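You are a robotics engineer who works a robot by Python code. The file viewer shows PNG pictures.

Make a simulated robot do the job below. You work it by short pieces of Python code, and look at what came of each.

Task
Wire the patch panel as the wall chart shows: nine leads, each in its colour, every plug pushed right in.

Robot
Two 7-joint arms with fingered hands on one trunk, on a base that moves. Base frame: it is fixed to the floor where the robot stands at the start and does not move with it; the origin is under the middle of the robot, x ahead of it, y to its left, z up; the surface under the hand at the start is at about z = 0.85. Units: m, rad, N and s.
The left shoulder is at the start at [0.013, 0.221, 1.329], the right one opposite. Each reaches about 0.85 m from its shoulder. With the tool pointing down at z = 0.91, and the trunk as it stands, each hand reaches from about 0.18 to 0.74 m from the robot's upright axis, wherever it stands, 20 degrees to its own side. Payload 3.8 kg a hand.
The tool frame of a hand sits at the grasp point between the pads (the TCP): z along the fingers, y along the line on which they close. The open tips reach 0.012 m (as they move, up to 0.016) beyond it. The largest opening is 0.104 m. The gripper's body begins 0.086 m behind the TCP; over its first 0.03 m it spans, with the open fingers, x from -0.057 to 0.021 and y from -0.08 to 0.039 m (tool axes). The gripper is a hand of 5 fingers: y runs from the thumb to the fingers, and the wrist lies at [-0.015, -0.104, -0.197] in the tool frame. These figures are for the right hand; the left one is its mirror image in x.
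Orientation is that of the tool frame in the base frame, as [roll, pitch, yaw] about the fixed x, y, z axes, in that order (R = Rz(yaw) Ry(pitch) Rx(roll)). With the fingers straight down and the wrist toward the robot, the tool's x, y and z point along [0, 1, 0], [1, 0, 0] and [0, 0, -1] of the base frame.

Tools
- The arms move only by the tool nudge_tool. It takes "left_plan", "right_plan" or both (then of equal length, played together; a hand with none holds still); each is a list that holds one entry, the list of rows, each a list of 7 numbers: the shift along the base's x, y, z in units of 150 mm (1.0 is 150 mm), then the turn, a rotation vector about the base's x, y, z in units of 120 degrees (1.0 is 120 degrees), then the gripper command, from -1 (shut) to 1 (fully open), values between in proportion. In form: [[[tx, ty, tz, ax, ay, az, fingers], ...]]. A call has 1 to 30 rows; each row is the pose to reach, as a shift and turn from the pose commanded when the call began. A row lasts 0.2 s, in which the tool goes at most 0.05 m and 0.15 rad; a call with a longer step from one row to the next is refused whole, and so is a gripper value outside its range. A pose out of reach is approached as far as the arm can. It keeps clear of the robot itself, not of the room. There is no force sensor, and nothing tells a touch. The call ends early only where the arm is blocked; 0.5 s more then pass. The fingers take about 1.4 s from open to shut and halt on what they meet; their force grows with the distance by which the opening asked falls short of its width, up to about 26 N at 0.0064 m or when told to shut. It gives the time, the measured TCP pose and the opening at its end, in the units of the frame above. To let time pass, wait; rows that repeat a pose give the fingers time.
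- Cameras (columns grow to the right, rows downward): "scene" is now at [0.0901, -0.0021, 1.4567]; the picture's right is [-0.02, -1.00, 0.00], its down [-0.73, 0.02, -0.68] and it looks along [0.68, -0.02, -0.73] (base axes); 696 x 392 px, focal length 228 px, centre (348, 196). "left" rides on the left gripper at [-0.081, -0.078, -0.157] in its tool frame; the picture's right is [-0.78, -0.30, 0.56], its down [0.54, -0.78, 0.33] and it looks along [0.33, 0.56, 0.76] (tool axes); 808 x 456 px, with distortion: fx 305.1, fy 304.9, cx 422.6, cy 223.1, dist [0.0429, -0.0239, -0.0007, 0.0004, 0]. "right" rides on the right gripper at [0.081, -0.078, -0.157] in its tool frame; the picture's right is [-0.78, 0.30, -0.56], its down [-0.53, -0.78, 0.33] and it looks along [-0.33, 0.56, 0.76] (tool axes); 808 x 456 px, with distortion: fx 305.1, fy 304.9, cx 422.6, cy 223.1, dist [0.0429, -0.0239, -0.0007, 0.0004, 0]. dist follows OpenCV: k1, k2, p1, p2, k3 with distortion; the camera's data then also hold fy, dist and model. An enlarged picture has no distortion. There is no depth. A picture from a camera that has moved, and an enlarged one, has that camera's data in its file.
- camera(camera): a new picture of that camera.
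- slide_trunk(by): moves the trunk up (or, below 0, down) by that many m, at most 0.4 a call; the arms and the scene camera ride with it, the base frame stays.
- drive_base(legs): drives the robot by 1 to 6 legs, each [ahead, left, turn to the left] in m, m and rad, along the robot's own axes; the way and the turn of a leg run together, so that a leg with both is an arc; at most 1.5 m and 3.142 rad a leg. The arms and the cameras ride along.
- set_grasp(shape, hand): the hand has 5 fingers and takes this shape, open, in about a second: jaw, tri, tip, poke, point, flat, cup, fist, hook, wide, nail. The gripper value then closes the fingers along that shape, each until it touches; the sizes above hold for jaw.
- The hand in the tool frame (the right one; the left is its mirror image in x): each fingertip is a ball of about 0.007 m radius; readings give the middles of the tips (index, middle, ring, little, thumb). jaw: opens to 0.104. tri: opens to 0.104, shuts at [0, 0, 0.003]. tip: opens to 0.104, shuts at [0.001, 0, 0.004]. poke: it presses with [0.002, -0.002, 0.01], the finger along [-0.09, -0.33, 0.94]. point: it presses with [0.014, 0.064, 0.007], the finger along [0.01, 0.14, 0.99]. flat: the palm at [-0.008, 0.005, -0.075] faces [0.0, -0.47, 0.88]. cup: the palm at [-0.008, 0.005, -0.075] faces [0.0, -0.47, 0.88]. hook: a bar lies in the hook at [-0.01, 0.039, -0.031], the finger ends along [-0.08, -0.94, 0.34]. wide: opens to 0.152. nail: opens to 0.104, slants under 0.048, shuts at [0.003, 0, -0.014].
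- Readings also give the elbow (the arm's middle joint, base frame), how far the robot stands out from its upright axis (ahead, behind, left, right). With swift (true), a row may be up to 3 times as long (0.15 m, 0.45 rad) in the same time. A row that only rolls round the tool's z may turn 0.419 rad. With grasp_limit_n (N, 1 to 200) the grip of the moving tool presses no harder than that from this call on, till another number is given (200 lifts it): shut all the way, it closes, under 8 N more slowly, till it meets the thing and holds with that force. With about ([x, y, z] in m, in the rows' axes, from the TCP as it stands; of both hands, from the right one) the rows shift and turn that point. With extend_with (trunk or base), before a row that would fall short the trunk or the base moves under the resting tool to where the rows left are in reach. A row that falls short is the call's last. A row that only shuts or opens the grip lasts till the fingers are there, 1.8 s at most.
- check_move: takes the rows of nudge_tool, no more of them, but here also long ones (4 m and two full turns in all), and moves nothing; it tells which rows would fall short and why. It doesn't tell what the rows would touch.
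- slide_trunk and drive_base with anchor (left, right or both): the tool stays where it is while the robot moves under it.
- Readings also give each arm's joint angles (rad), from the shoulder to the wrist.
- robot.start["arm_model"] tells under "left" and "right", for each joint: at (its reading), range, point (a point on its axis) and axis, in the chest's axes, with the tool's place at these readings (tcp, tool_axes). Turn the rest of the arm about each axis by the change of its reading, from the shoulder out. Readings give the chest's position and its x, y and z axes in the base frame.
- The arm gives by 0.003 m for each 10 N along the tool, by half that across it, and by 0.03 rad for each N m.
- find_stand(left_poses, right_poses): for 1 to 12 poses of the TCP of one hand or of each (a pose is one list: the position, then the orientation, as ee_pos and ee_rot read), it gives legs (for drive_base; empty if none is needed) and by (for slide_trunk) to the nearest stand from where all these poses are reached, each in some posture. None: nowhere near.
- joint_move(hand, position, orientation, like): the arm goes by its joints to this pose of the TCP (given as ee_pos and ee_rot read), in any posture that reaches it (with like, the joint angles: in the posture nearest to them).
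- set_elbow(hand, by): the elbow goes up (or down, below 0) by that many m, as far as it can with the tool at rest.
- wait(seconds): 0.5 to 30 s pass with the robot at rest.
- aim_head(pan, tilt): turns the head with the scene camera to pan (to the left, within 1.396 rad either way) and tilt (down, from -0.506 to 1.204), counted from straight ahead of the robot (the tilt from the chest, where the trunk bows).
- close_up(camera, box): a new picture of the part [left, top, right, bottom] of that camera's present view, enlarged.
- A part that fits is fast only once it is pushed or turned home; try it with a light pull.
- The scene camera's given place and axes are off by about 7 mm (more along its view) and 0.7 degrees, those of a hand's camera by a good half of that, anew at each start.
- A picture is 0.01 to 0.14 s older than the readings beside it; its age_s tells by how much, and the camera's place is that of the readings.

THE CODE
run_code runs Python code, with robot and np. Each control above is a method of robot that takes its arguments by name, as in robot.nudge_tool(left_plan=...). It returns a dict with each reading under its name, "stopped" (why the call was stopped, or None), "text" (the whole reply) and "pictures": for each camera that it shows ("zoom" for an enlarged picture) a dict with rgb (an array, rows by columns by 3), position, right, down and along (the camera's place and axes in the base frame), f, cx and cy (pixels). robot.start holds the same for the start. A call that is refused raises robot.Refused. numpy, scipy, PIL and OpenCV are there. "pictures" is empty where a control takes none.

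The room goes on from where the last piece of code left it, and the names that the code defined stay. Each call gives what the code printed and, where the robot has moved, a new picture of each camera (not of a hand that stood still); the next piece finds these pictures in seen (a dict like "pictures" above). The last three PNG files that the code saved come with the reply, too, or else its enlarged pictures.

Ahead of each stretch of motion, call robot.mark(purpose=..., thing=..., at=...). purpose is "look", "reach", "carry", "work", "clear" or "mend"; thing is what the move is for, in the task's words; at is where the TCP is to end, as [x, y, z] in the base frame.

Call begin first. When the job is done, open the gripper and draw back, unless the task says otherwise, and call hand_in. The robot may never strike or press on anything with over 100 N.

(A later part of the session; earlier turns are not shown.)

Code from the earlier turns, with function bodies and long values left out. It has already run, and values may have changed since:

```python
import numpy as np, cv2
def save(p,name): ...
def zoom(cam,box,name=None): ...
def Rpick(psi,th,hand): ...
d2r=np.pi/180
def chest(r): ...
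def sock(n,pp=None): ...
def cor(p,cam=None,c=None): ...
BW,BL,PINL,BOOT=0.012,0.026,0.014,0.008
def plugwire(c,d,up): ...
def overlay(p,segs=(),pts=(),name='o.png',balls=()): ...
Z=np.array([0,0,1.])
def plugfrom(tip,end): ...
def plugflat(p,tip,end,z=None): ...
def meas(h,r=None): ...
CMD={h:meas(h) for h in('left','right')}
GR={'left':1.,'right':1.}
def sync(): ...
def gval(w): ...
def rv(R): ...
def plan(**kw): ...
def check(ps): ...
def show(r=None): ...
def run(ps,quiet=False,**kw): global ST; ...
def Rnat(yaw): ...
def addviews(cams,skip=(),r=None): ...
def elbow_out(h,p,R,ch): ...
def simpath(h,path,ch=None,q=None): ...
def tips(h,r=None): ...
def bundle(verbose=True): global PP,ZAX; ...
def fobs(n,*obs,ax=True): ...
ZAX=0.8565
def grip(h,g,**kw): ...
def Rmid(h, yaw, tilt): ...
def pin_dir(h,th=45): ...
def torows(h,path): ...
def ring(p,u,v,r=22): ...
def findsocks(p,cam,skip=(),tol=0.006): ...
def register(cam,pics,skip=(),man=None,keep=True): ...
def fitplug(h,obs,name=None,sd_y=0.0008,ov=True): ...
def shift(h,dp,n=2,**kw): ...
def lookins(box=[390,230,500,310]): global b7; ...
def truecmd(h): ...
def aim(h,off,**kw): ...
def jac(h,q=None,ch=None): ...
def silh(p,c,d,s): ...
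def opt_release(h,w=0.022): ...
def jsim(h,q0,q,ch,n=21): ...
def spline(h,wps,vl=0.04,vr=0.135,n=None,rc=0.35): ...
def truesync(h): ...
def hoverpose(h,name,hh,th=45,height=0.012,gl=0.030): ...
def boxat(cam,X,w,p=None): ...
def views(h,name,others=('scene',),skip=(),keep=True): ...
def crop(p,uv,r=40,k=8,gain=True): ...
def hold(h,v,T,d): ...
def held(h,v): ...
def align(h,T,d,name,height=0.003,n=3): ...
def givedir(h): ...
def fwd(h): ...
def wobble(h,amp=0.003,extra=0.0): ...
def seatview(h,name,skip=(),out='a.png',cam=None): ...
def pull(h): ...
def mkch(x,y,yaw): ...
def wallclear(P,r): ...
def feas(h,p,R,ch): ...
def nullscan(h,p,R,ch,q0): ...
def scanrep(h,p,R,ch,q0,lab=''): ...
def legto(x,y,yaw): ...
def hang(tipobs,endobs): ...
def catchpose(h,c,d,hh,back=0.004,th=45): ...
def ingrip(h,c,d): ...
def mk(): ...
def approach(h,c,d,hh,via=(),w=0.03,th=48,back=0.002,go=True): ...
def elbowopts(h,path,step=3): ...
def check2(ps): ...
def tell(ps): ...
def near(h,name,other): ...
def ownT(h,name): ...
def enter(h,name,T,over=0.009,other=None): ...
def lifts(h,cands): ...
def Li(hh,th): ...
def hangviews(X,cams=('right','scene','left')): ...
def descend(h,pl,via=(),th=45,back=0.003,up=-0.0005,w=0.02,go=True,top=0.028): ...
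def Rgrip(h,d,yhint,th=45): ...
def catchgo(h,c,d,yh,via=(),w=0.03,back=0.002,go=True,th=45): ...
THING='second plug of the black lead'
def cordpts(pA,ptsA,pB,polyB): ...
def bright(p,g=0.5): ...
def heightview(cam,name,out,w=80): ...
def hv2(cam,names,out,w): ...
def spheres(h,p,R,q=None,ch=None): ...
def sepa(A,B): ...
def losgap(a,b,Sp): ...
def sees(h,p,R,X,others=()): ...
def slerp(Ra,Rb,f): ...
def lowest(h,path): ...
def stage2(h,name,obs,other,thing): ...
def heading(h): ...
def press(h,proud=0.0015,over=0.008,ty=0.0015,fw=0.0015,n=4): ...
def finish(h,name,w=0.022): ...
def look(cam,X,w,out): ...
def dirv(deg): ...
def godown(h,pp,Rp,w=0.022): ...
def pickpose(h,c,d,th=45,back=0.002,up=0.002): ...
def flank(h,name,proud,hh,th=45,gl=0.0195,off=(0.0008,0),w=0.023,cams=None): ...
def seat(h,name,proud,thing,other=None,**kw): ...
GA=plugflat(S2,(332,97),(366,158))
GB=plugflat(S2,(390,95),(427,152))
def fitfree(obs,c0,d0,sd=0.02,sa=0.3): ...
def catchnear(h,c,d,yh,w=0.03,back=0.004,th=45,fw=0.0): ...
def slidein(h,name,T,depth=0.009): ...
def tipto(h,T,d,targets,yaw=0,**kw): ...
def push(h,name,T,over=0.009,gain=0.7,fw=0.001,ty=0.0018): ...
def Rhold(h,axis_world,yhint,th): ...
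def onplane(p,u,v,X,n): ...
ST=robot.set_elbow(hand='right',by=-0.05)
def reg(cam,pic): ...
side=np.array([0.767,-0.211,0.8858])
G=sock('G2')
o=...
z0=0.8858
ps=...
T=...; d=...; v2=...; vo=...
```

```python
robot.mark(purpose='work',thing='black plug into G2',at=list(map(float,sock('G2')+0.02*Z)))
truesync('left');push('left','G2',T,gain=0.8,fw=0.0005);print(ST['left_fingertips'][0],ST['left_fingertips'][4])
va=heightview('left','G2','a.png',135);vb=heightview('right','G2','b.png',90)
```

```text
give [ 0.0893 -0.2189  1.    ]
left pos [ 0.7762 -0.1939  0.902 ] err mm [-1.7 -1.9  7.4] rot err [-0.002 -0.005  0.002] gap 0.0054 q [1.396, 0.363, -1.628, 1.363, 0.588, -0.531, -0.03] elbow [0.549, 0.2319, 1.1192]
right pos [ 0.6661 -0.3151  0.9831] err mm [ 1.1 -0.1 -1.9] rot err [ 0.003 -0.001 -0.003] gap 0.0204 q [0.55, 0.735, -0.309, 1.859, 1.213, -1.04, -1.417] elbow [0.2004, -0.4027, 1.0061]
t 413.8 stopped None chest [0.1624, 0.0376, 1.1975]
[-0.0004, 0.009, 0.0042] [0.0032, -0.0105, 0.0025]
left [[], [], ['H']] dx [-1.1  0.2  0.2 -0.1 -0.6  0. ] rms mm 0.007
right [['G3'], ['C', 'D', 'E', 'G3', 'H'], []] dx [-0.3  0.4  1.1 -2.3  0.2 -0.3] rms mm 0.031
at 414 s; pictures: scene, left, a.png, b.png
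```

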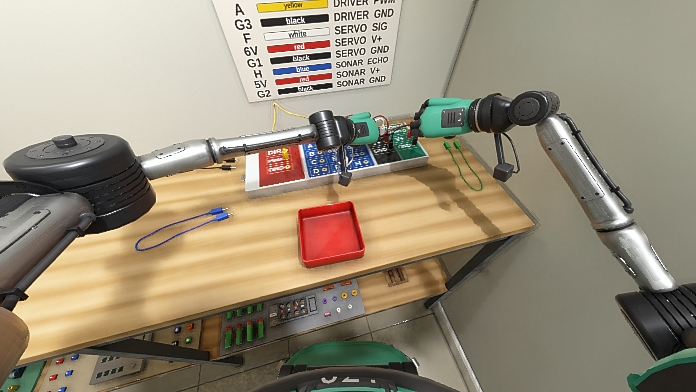

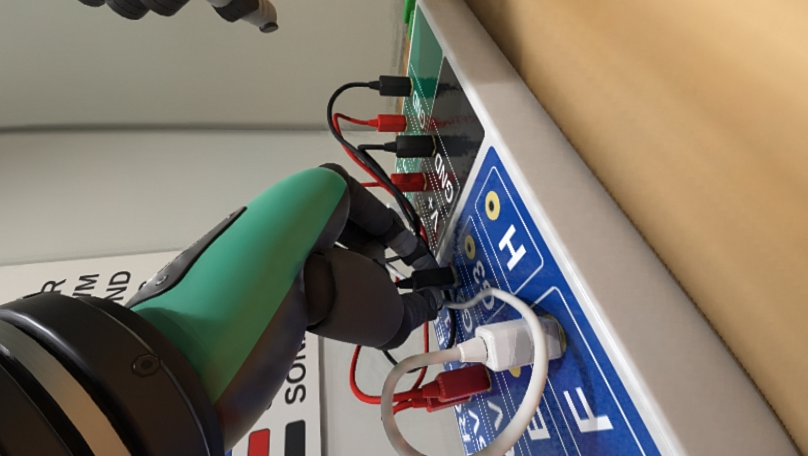

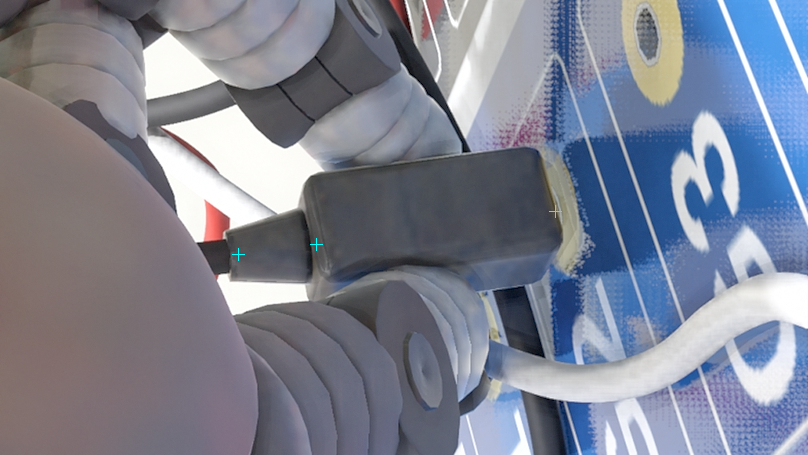

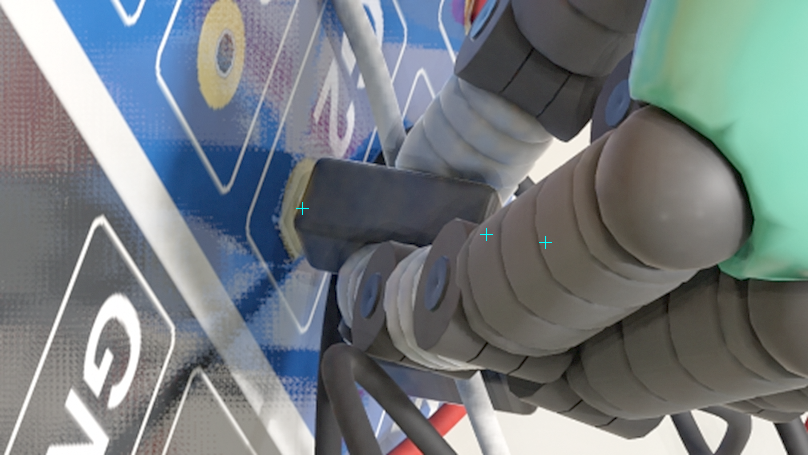

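```python
wobble('left',amp=0.002,extra=0.003);print(ST['left_fingertips'][0],ST['left_fingertips'][4])
va=heightview('left','G2','a.png',135);vb=heightview('right','G2','b.png',90)
```

```text
left pos [ 0.7753 -0.194   0.9008] err mm [-2.3 -2.8  9.2] rot err [-0.005 -0.006  0.003] gap 0.0055 q [1.389, 0.363, -1.625, 1.361, 0.576, -0.527, -0.026] elbow [0.5495, 0.2312, 1.115]
right pos [ 0.6648 -0.3153  0.9839] err mm [-0.2 -0.3 -1.1] rot err [ 0.001 -0.002 -0.004] gap 0.0204 q [0.552, 0.735, -0.307, 1.859, 1.213, -1.04, -1.417] elbow [0.2004, -0.4027, 1.0061]
t 415.4 stopped None chest [0.1622, 0.0381, 1.1966]
[-0.0012, 0.0104, 0.0042] [0.0038, -0.0091, 0.0026]
left [[], [], ['H']] dx [-0.2  0.7  0.1 -0.4 -0.1  0.1] rms mm 0.005
right [['G3'], ['C', 'D', 'E', 'G3', 'H'], []] dx [ 0.4 -0.2  0.3 -1.1  0.5 -0.4] rms mm 0.031
at 415 s; pictures: scene, a.png, b.png
```

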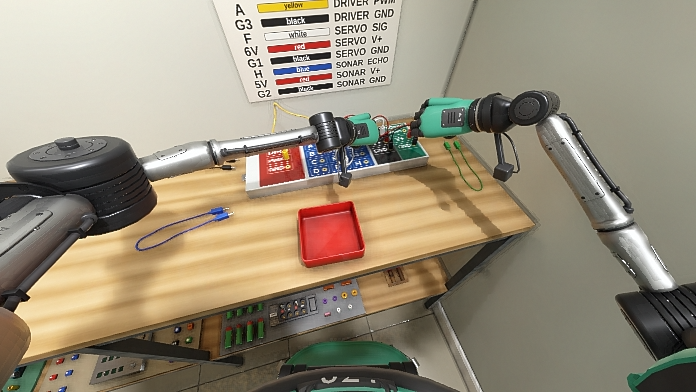

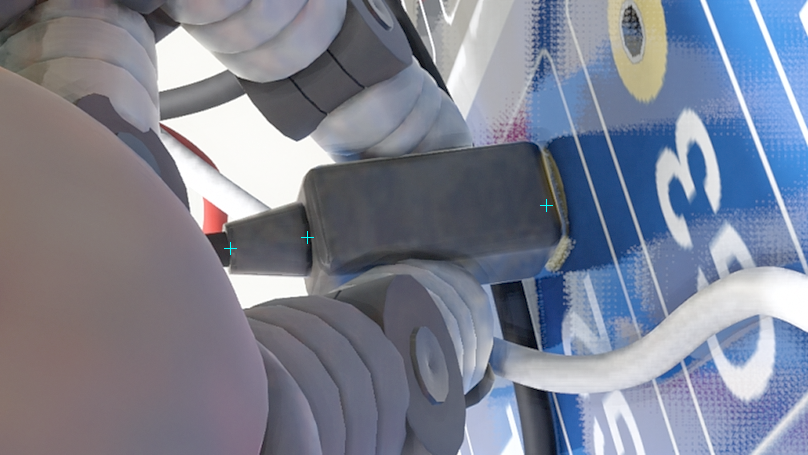

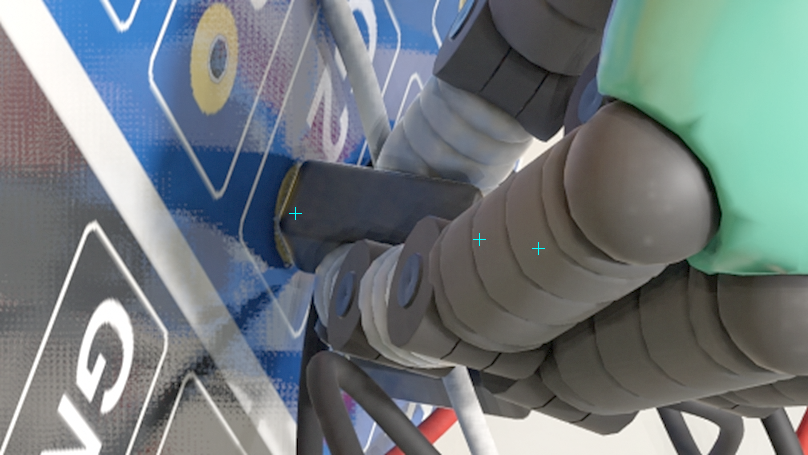

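```python
finish('left','G2',w=0.021)
S2=look('scene',[0.70,-0.47,ZAX],116,'a.png');overlay(S2,plugwire(*GA,Z)+plugwire(*GB,Z),name='a.png')
truesync('right');pr,Rr=CMD['right'];pl,Rl=CMD['left'];ch=chest(ST)
pp,Rp=pickpose('right',*GA,th=48,back=0.004,up=0.001)
wr=[([0.675,-0.37,1.03],Rmid('right',-10,35),gval(0.02)),(pp+0.085*Z+[-0.01,0.02,0],Rp,None),(pp+0.045*Z,Rp,None)]
path=spline('right',wr);o=simpath('right',path+[(pp,Rp,0)]);print(len(path),o[-1][0].round(2),o[-1][3],[round(float(x[2]),3) for x in o[::2]],max(x[1] for x in o))
print([round(float((s[:,1]-s[:,3]+0.49+0.062*s[:,0]).min()),3) for s in [spheres('right',p,R) for p,R,_ in path[::2]+[(pp,Rp,0)]]])
for psi,tgt in((90,[0.64,-0.10,1.30]),(75,[0.64,-0.10,1.30]),(90,[0.65,-0.16,1.30]),(60,[0.64,-0.14,1.30])):
    Rt=Rpick(psi*d2r,48*d2r,'right');sv=CMD['right'];CMD['right']=(pp,Rp)
    p2=spline('right',[(pp+0.05*Z,Rp,-1),([0.67,-0.38,1.05],slerp(Rp,Rt,.35),None),([0.64,-0.27,1.25],slerp(Rp,Rt,.8),None),(tgt,Rt,None)]);CMD['right']=sv
    o2=simpath('right',p2,q=o[-1][0]);print(psi,tgt,o2[-1][0].round(2),o2[-1][3],[round(float(x[2]),3) for x in o2[::2]],max(x[1] for x in o2))
```

```text
left pos [ 0.7747 -0.1941  0.9049] err mm [-0.6  0.3 -1.3] rot err [0.004 0.005 0.003] gap 0.0054 q [1.405, 0.365, -1.627, 1.374, 0.607, -0.548, -0.04] elbow [0.5514, 0.2319, 1.1204]
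right pos [ 0.6662 -0.3154  0.984 ] err mm [ 1.2 -0.4 -1. ] rot err [ 0.003  0.    -0.003] gap 0.0204 q [0.552, 0.735, -0.307, 1.859, 1.213, -1.042, -1.415] elbow [0.2007, -0.4024, 1.0054]
t 416.3 stopped None chest [0.1636, 0.0376, 1.1967]
left [[], [], ['H']] dx [-0.1 -0.4  0.   0.2 -0.1 -0.1] rms mm 0.003
scene [['ECHO'], ['DGND', 'B', 'C', 'D', 'G3', 'H'], ['G3', 'H', 'ECHO']] dx [ 0.2  0.1 -0.6  0.6 -0.5  0.3] rms mm 0.028
26 [ 0.63 -0.27  0.36  1.32 -0.91 -0.95  1.61] [ 0.3186 -0.17    0.964 ] [0.025, 0.032, 0.045, 0.064, 0.09, 0.095, 0.058, 0.014, -0.012, -0.002, 0.011, 0.028, 0.044, 0.04] 0.0
[0.093, 0.091, 0.092, 0.097, 0.104, 0.113, 0.102, 0.09, 0.08, 0.073, 0.069, 0.056, 0.037, 0.029]
90 [0.64, -0.1, 1.3] [ 1.35 -0.01 -0.17  1.62  0.92 -1.93  0.84] [ 0.4134 -0.2627  1.1314] [0.042, 0.035, 0.031, 0.048, 0.081, 0.098, 0.101, 0.134, 0.14] 0.0
75 [0.64, -0.1, 1.3] [ 1.34  0.06 -0.28  1.77  0.8  -1.91  1.11] [ 0.4077 -0.2787  1.1284] [0.042, 0.034, 0.031, 0.051, 0.084, 0.06, 0.102, 0.134, 0.141] 0.1760311222758717
90 [0.65, -0.16, 1.3] [ 1.37  0.07 -0.09  1.53  0.95 -1.94  0.72] [ 0.4069 -0.2873  1.1383] [0.042, 0.035, 0.032, 0.052, 0.086, 0.097, 0.105, 0.139] 0.0
60 [0.64, -0.14, 1.3] [ 1.38  0.24 -0.39  1.86  0.79 -1.91  1.35] [ 0.3901 -0.3249  1.1401] [0.042, 0.035, 0.03, 0.046, 0.077, 0.109, 0.117, 0.105] 0.04375038055346548
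at 418 s; pictures: scene, left, c.png, a.png
```

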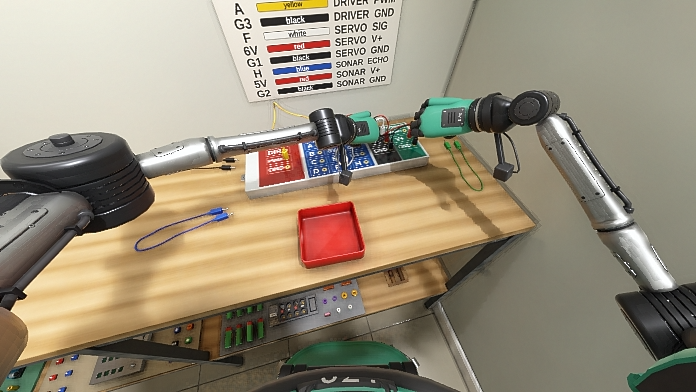

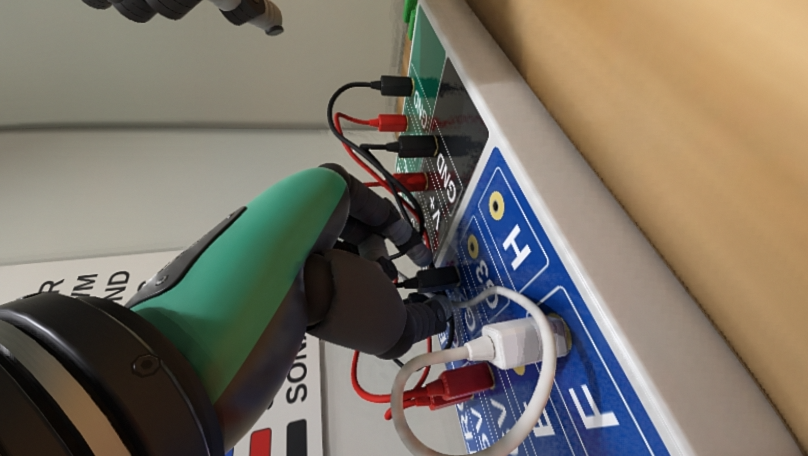

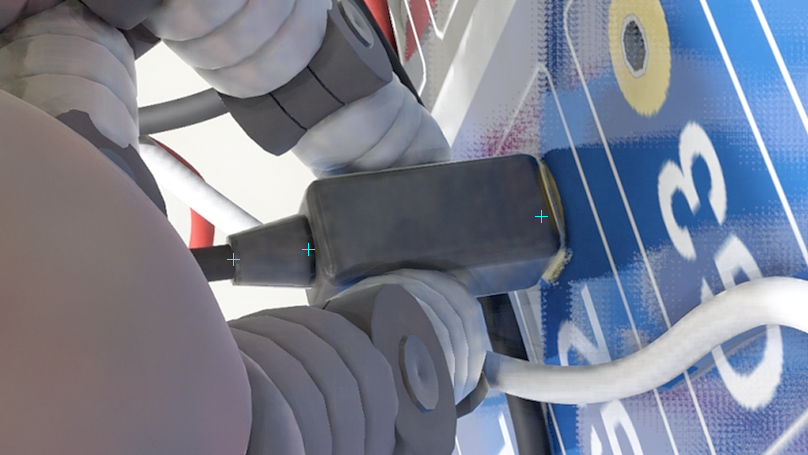

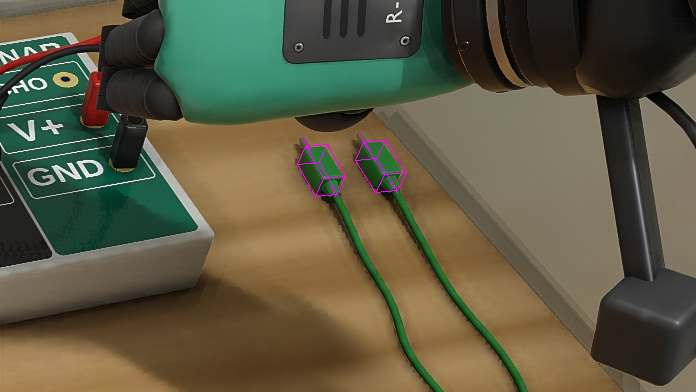

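```python
pR=[(p,R,gval(0.02)) for p,R,_ in path]
pL=spline('left',[(pl-0.04*Rl[:,2]+0.02*Z,None,None),([0.68,-0.17,1.0],None,None),([0.585,-0.135,0.975],Li(-3,49),gval(0.032))],n=12,vl=0.03);pL=pL+[pL[-1]]*(len(pR)-len(pL))
ps={'left':pL,'right':pR};ok=tell(ps);oL=simpath('left',pL);oR=simpath('right',pR)
sp=[round(float(sepa(spheres('left',*a[:2],x[0]),spheres('right',*b[:2],y[0]))),3) for a,b,x,y in zip(pL,pR,oL,oR)];print(sp)
c_=check2(ps)
if c_.startswith('every') and min(sp)>0.02:
    robot.mark(purpose='reach',thing='first plug of the green lead',at=list(map(float,pp)))
    run(ps)
    Rz=look('right',GA[0],150,'a.png');overlay(Rz,plugwire(*GA,Z)+plugwire(*GB,Z),name='a.png')
```

```text
every row is in reach
left 26 rows | sim err 0.000 clear 0.081 at 0 [0.5512 0.2344 1.1232] end q [ 1.44  0.58 -1.63  2.23  0.33 -1.17  0.26] elbow [0.5484 0.2908 1.1336]
right 26 rows | sim err 0.000 clear -0.012 at 16 [ 0.2548 -0.1898  0.9251] end q [ 0.67 -0.29  0.35  1.41 -0.89 -1.03  1.52] elbow [ 0.3276 -0.1666  0.9716]
[0.073, 0.07, 0.069, 0.074, 0.08, 0.09, 0.107, 0.096, 0.081, 0.074, 0.077, 0.083, 0.085, 0.087, 0.092, 0.099, 0.106, 0.095, 0.083, 0.071, 0.064, 0.059, 0.053, 0.047, 0.05, 0.056]
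left pos [ 0.5858 -0.1332  0.9742] err mm [ 0.8  1.8 -0.8] rot err [0.005 0.008 0.007] gap 0.0305 q [1.449, 0.572, -1.641, 2.222, 0.337, -1.173, 0.269] elbow [0.5472, 0.2908, 1.1325]
right pos [ 0.7208 -0.4672  0.9036] err mm [ 2.5  1.2 -1.8] rot err [ 0.003 -0.001 -0.007] gap 0.0197 q [0.641, 0.216, -0.223, 1.4, -0.433, -1.323, 1.918] elbow [0.287, -0.2916, 0.9668]
t 423.3 stopped None chest [0.1636, 0.0367, 1.1976]
right [[], [], []] dx [0. 0. 0. 0. 0. 0.] rms mm None
at 423 s; pictures: scene, right, left, a.png
```

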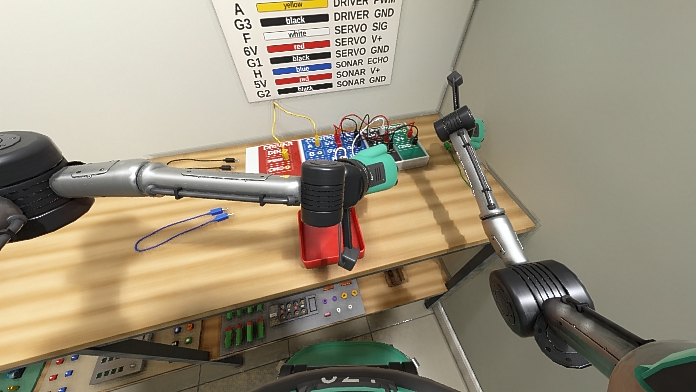

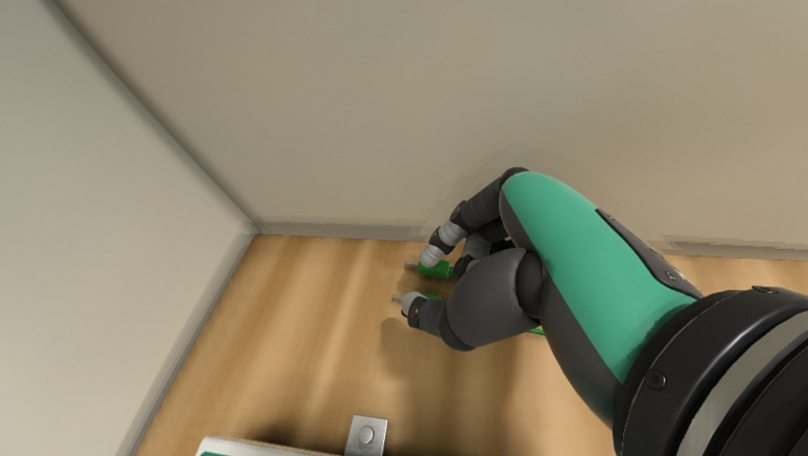

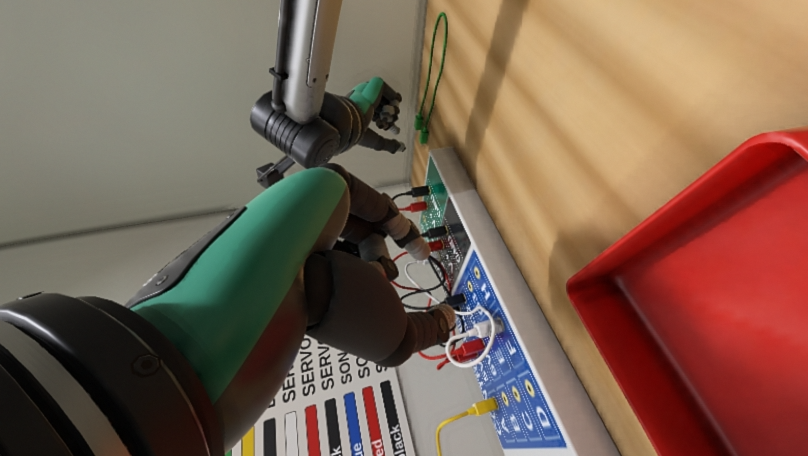

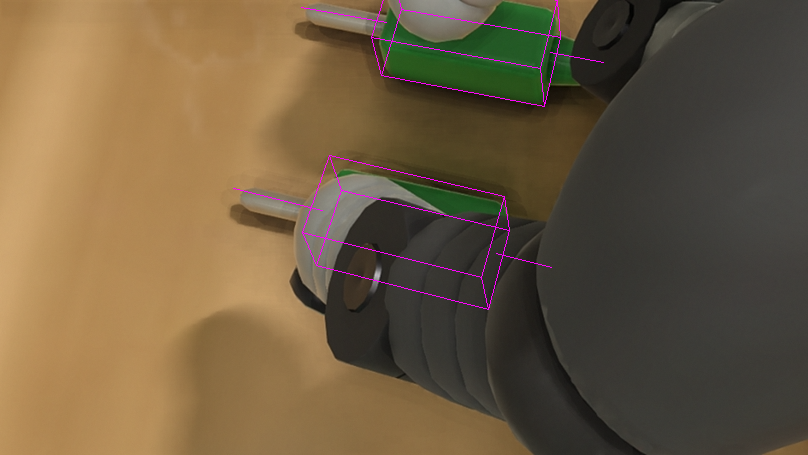

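```python
print(meas('right'),meas('left'),pp,GA,THING)
```

```text
(array([ 0.7208, -0.4672,  0.9036]), array([[ 0.7231, -0.2279,  0.6521],
       [-0.1716, -0.9737, -0.15  ],
       [ 0.6691, -0.0034, -0.7432]])) (array([ 0.5858, -0.1332,  0.9742]), array([[ 0.6614, -0.045 ,  0.7487],
       [-0.0331, -0.999 , -0.0309],
       [ 0.7493, -0.0044, -0.6622]])) [ 0.7183 -0.4684  0.8604] (array([ 0.7248, -0.4699,  0.8564]), array([ 0.9753, -0.2207,  0.    ])) second plug of the black lead
at 423 s; pictures: none, as the robot has not moved
```

```python
from PIL import Image
for cam,o in (('scene','a.png'),('right','b.png'),('left','c.png')):
    p=robot.camera(camera=cam)['pictures'][cam]
    im=Image.fromarray(p['rgb']); im=im.resize((im.width*2,im.height*2),Image.LANCZOS); im.save(o)
```

```text
at 423 s; pictures: a.png, b.png, c.png
```

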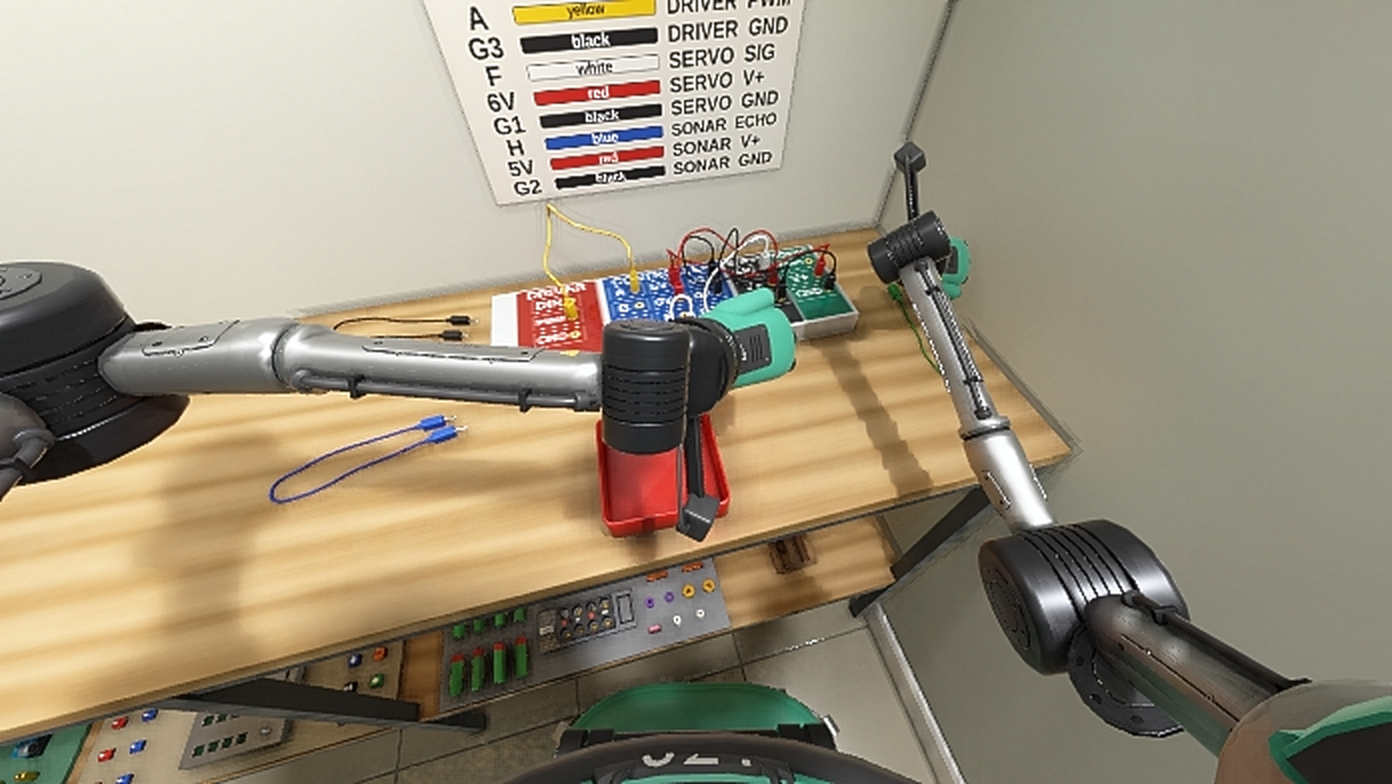

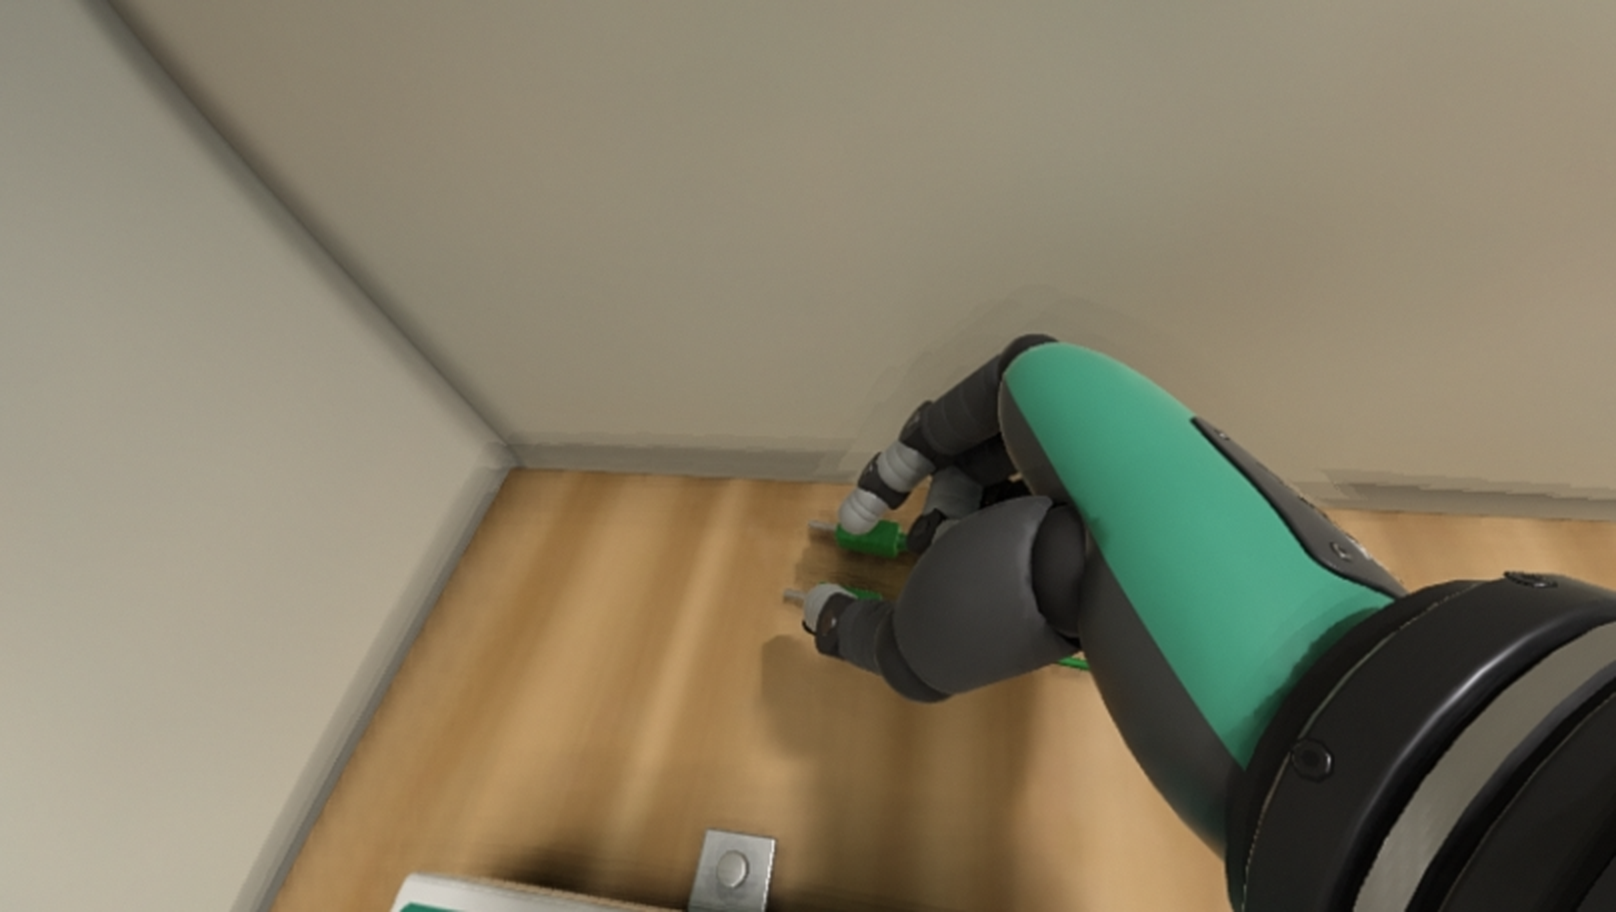

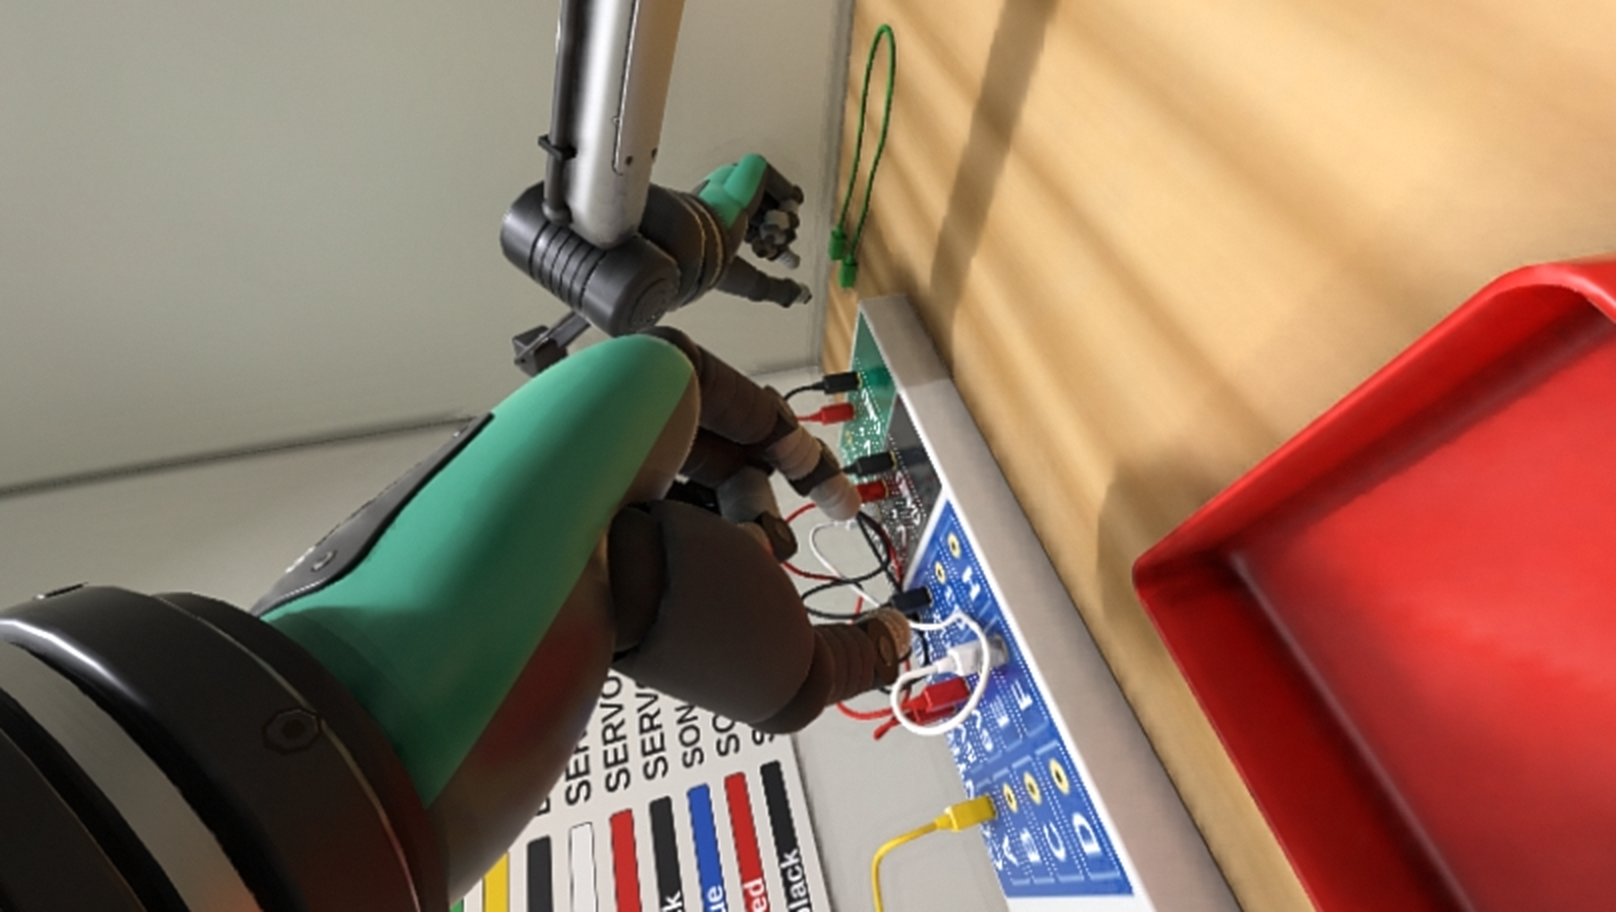

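```python
THING='green lead'
robot.mark(purpose='reach',thing='first plug of the green lead',at=list(map(float,pp)))
godown('right',pp,Rp,w=0.02)
ingrip('right',*GA)
v=cor(zoom('right',[350,230,485,330]),'right');overlay(bright(v,.7),plugwire(GA[0],GA[1],Z),balls=[(t,.007) for t in tips('right')],name='a.png')
vl=look('left',GA[0],80,'b.png')
print(tips('right'))
```

```text
left pos [ 0.5856 -0.133   0.9744] err mm [ 0.6  2.  -0.6] rot err [0.005 0.008 0.007] gap 0.0305 q [1.449, 0.572, -1.641, 2.222, 0.337, -1.173, 0.269] elbow [0.5472, 0.2908, 1.1325]
right pos [ 0.7178 -0.4687  0.8611] err mm [-0.5 -0.3  0.7] rot err [ 0.002 -0.002 -0.006] gap 0.0198 q [0.606, 0.225, -0.25, 1.323, -0.45, -1.234, 1.998] elbow [0.2773, -0.2886, 0.9575]
t 424.7 stopped None chest [0.1633, 0.0369, 1.1976]
plug centre from pinch: ahead 3.4, to index -0.1, below 4.1 mm
left [[], ['B', 'C', 'D', 'G3', 'H'], ['H']] dx [ 0.   0.8 -0.1  0.1  0.3 -0.7] rms mm 0.022
(array([ 0.7171, -0.4864,  0.8593]), array([ 0.7245, -0.4518,  0.8603]))
at 425 s; pictures: scene, right, a.png, b.png
```

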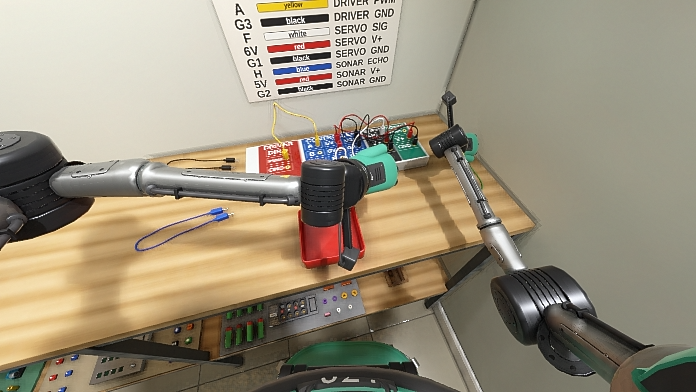

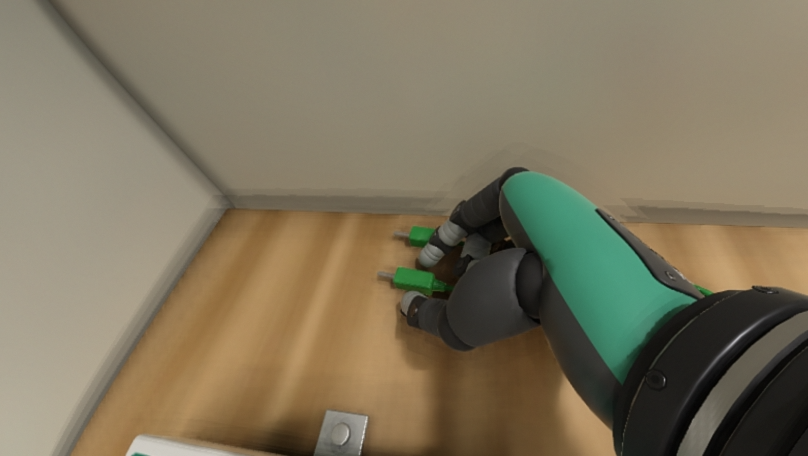

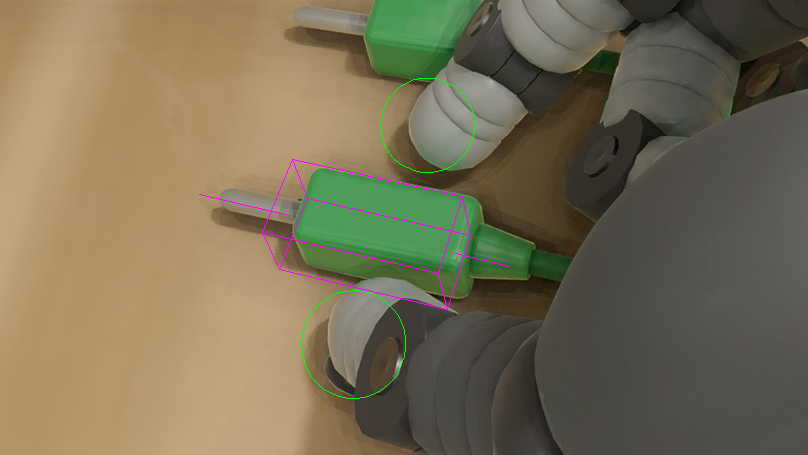

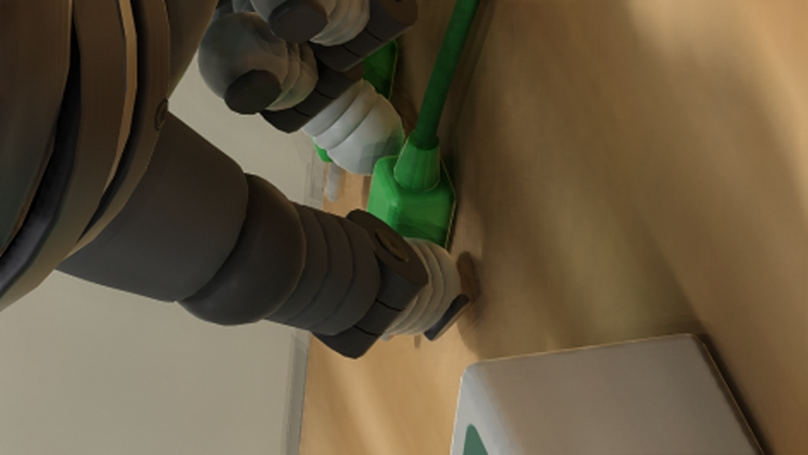

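```python
Rh=Rpick(90*d2r,48*d2r,'right')
top=np.array([0.645,-0.10,1.29])
ps=plan(right=[(pp+0.05*Z,Rp,-1),([0.67,-0.38,1.05],slerp(Rp,Rh,0.25),None),([0.64,-0.27,1.25],slerp(Rp,Rh,0.7),None),(top,Rh,None)],vl=0.035)
print(tell(ps))
```

```text
every row is in reach
right 19 rows | sim err 0.000 clear 0.060 at 0 [ 0.2797 -0.2915  0.9607] end q [ 1.33  0.01 -0.19  1.63  0.93 -1.9   0.84] elbow [ 0.4102 -0.2666  1.1251]
True
at 425 s; pictures: scene
```

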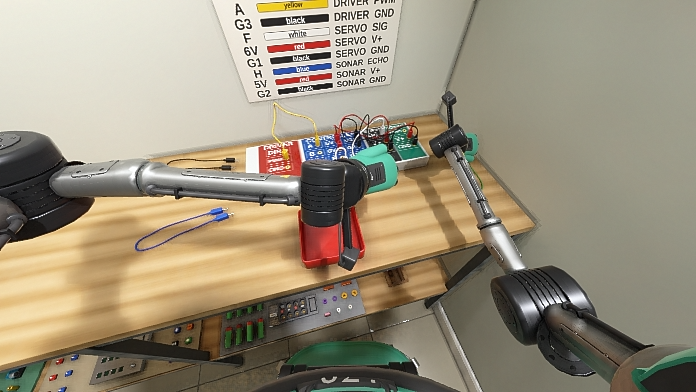

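```python
ps=plan(right=[(pp+0.05*Z,Rp,-1),([0.665,-0.445,1.08],slerp(Rp,Rh,0.08),None),([0.635,-0.39,1.26],slerp(Rp,Rh,0.35),None),([0.64,-0.25,1.295],slerp(Rp,Rh,0.75),None),(top,Rh,None)],vl=0.035)
print(tell(ps))
o=simpath('right',ps['right']);SL=spheres('left',*meas('left'),q=np.array(ST['left_joint angles']))
for (p,R,g),x in zip(ps['right'],o):
    S=spheres('right',p,R,q=x[0]);print(p.round(3),'clear %.3f'%x[2],'sep %.3f'%sepa(S,SL),'wall %.3f'%min(S[:,1]-S[:,3]-(-0.49-0.062*S[:,0])),x[0].round(2))
```

```text
every row is in reach
right 23 rows | sim err 0.000 clear 0.052 at 12 [ 0.3305 -0.3832  1.0957] end q [ 1.34  0.06 -0.23  1.63  0.98 -1.86  0.86] elbow [ 0.4069 -0.2791  1.1278]
True
[ 0.718 -0.468  0.878] clear 0.060 sep 0.119 wall 0.029 [ 0.62  0.23 -0.25  1.36 -0.44 -1.27  1.97]
[ 0.716 -0.467  0.911] clear 0.063 sep 0.121 wall 0.030 [ 0.63  0.24 -0.23  1.43 -0.41 -1.34  1.9 ]
[ 0.708 -0.464  0.944] clear 0.068 sep 0.124 wall 0.032 [ 0.63  0.25 -0.22  1.54 -0.37 -1.41  1.83]
[ 0.697 -0.459  0.977] clear 0.074 sep 0.130 wall 0.035 [ 0.64  0.27 -0.2   1.64 -0.33 -1.48  1.76]
[ 0.687 -0.455  1.009] clear 0.079 sep 0.137 wall 0.038 [ 0.66  0.29 -0.18  1.72 -0.29 -1.55  1.7 ]
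[ 0.677 -0.45   1.042] clear 0.083 sep 0.145 wall 0.041 [ 0.69  0.3  -0.16  1.79 -0.25 -1.62  1.63]
[ 0.667 -0.445  1.074] clear 0.086 sep 0.156 wall 0.044 [ 0.73  0.31 -0.15  1.85 -0.21 -1.69  1.57]
[ 0.661 -0.437  1.107] clear 0.090 sep 0.171 wall 0.049 [ 0.77  0.32 -0.12  1.89 -0.14 -1.75  1.49]
[ 0.655 -0.427  1.139] clear 0.092 sep 0.183 wall 0.056 [ 0.84  0.33 -0.1   1.92 -0.06 -1.8   1.4 ]
[ 0.65  -0.417  1.172] clear 0.094 sep 0.187 wall 0.061 [ 0.91  0.33 -0.07  1.93  0.02 -1.85  1.32]
[ 0.644 -0.407  1.204] clear 0.092 sep 0.181 wall 0.064 [ 0.99  0.33 -0.05  1.92  0.1  -1.9   1.25]
[ 0.639 -0.397  1.237] clear 0.082 sep 0.185 wall 0.067 [ 1.09  0.36 -0.06  1.9   0.21 -1.95  1.22]
[ 0.636 -0.381  1.259] clear 0.052 sep 0.217 wall 0.057 [ 1.17  0.48 -0.14  1.87  0.44 -1.93  1.29]
[ 0.636 -0.357  1.268] clear 0.058 sep 0.209 wall 0.063 [ 1.19  0.45 -0.12  1.87  0.52 -1.94  1.23]
[ 0.637 -0.331  1.275] clear 0.065 sep 0.199 wall 0.070 [ 1.21  0.42 -0.11  1.85  0.6  -1.93  1.17]
[ 0.638 -0.305  1.281] clear 0.074 sep 0.189 wall 0.079 [ 1.24  0.38 -0.11  1.83  0.68 -1.93  1.11]
[ 0.639 -0.279  1.288] clear 0.083 sep 0.179 wall 0.088 [ 1.26  0.34 -0.11  1.79  0.76 -1.93  1.05]
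[ 0.64  -0.252  1.293] clear 0.093 sep 0.167 wall 0.098 [ 1.29  0.3  -0.11  1.75  0.82 -1.93  1.  ]
[ 0.641 -0.22   1.294] clear 0.106 sep 0.153 wall 0.111 [ 1.3   0.25 -0.13  1.73  0.87 -1.92  0.97]
[ 0.642 -0.186  1.293] clear 0.121 sep 0.137 wall 0.126 [ 1.31  0.2  -0.16  1.72  0.9  -1.91  0.95]
[ 0.643 -0.151  1.292] clear 0.136 sep 0.122 wall 0.141 [ 1.32  0.14 -0.18  1.69  0.94 -1.89  0.92]
[ 0.644 -0.117  1.291] clear 0.140 sep 0.107 wall 0.158 [ 1.33  0.09 -0.21  1.65  0.97 -1.87  0.88]
[ 0.645 -0.1    1.29 ] clear 0.140 sep 0.099 wall 0.166 [ 1.34  0.06 -0.23  1.63  0.98 -1.86  0.86]
at 425 s; pictures: scene
```

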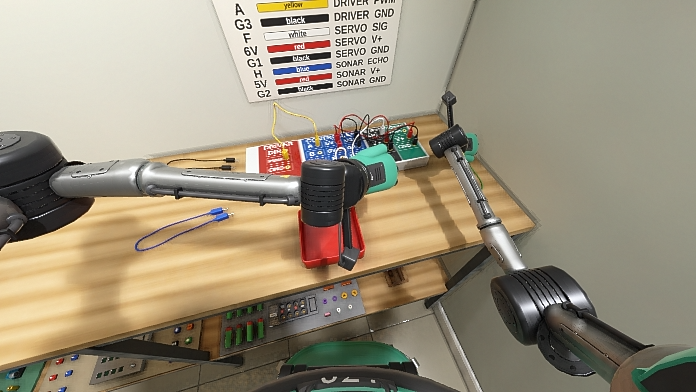

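```python
truesync('right');p0=pp-0.0015*Z-0.001*GA[1]
run({'right':[(p0,Rp,GR['right']),(p0,Rp,-1)]},grasp_limit_n=14,quiet=True)
grip('right',-1,quiet=True);show();print(ST['right_fingertips'][0],ST['right_fingertips'][4],tips('right'))
v=cor(zoom('right',[350,230,485,330]),'right');save(v,'a.png')
t_=tips('right');sep_=np.linalg.norm(t_[0]-t_[1]);print('tip distance',sep_)
if 0.022<sep_<0.031:
    robot.mark(purpose='carry',thing='green lead',at=list(map(float,top)))
    ps=plan(right=[(p0+0.05*Z,Rp,-1),([0.665,-0.445,1.08],slerp(Rp,Rh,0.08),None),([0.635,-0.39,1.26],slerp(Rp,Rh,0.35),None),([0.64,-0.25,1.295],slerp(Rp,Rh,0.75),None),(top,Rh,None)],vl=0.032)
    run(ps)
    v=cor(zoom('right',[350,230,485,330]),'right');save(v,'b.png')
```

```text
left pos [ 0.5856 -0.1338  0.9742] err mm [ 0.6  1.2 -0.8] rot err [0.005 0.008 0.007] gap 0.0305 q [1.449, 0.572, -1.641, 2.222, 0.337, -1.173, 0.269] elbow [0.5455, 0.2908, 1.1338]
right pos [ 0.7173 -0.4683  0.862 ] err mm [ 0.  -0.1  3.1] rot err [ 0.002 -0.003 -0.003] gap 0.0028 q [0.602, 0.225, -0.25, 1.326, -0.449, -1.232, 2.0] elbow [0.2751, -0.2893, 0.9559]
t 426.3 stopped None chest [0.1631, 0.0387, 1.1971]
[0.0023, 0.0081, 0.0052] [0.0008, -0.0114, 0.0033] (array([ 0.7206, -0.4774,  0.8597]), array([ 0.7226, -0.4578,  0.8601]))
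tip distance 0.019649681931268027
at 426 s; pictures: scene, right, a.png
```

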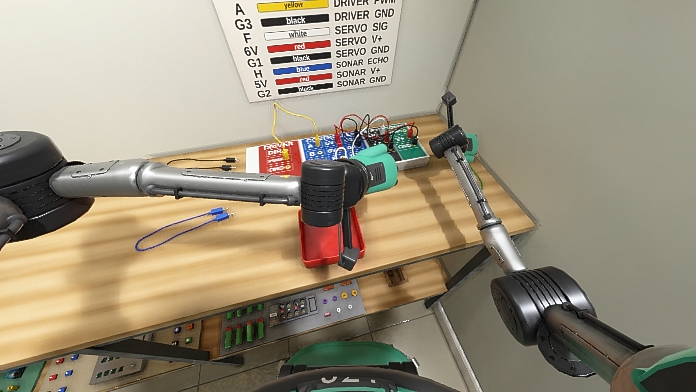

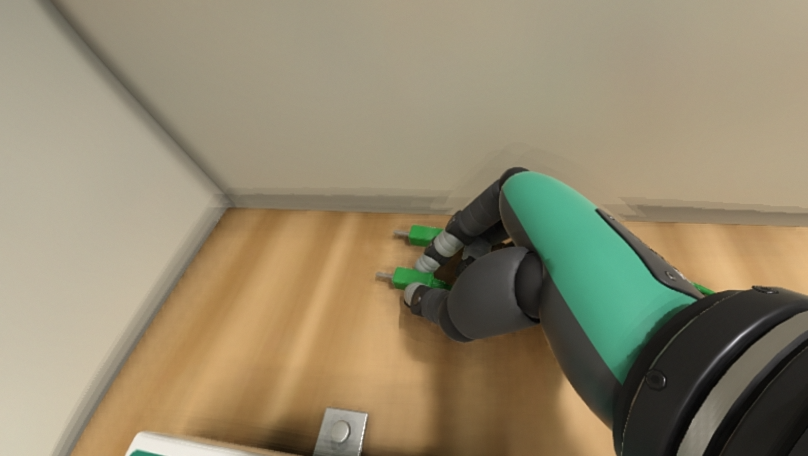

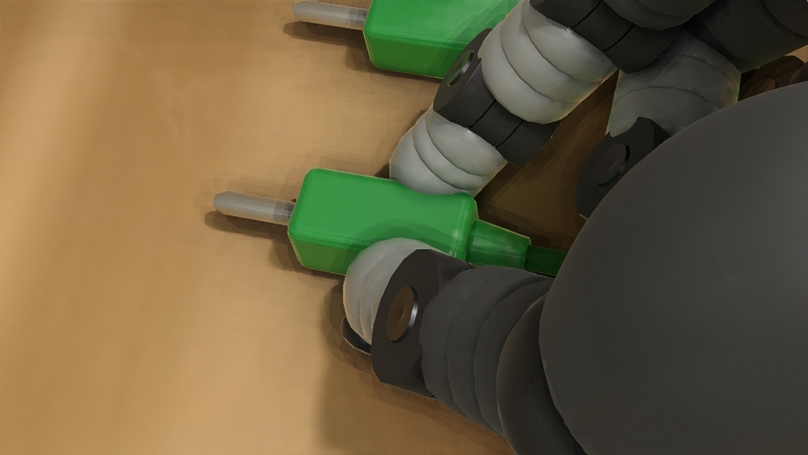

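```python
print(BW,BL,PINL,BOOT)
robot.mark(purpose='carry',thing='green lead',at=list(map(float,top)))
ps=plan(right=[(p0+0.05*Z,Rp,-1),([0.665,-0.445,1.08],slerp(Rp,Rh,0.08),None),([0.635,-0.39,1.26],slerp(Rp,Rh,0.35),None),([0.64,-0.25,1.295],slerp(Rp,Rh,0.75),None),(top,Rh,None)],vl=0.032)
run(ps);print(ST['right_fingertips'][0],ST['right_fingertips'][4])
v=cor(zoom('right',[350,230,485,330]),'right');save(v,'b.png')
p=robot.camera(camera='left')['pictures']['left'];save(p,'c.png')
```

```text
0.012 0.026 0.014 0.008
left pos [ 0.5845 -0.1345  0.9746] err mm [-0.5  0.5 -0.4] rot err [0.005 0.008 0.007] gap 0.0305 q [1.449, 0.572, -1.641, 2.222, 0.337, -1.173, 0.269] elbow [0.5495, 0.2892, 1.1365]
right pos [ 0.6447 -0.0998  1.2907] err mm [-0.3  0.2  0.7] rot err [-0.001  0.008 -0.004] gap 0.0032 q [1.408, 0.255, -0.415, 1.627, 1.201, -1.7, 0.96] elbow [0.3898, -0.3305, 1.1489]
t 431.9 stopped None chest [0.1637, 0.0367, 1.1979]
[0.001, 0.0096, 0.0046] [0.0021, -0.0129, 0.0025]
at 433 s; pictures: scene, right, b.png, c.png
```

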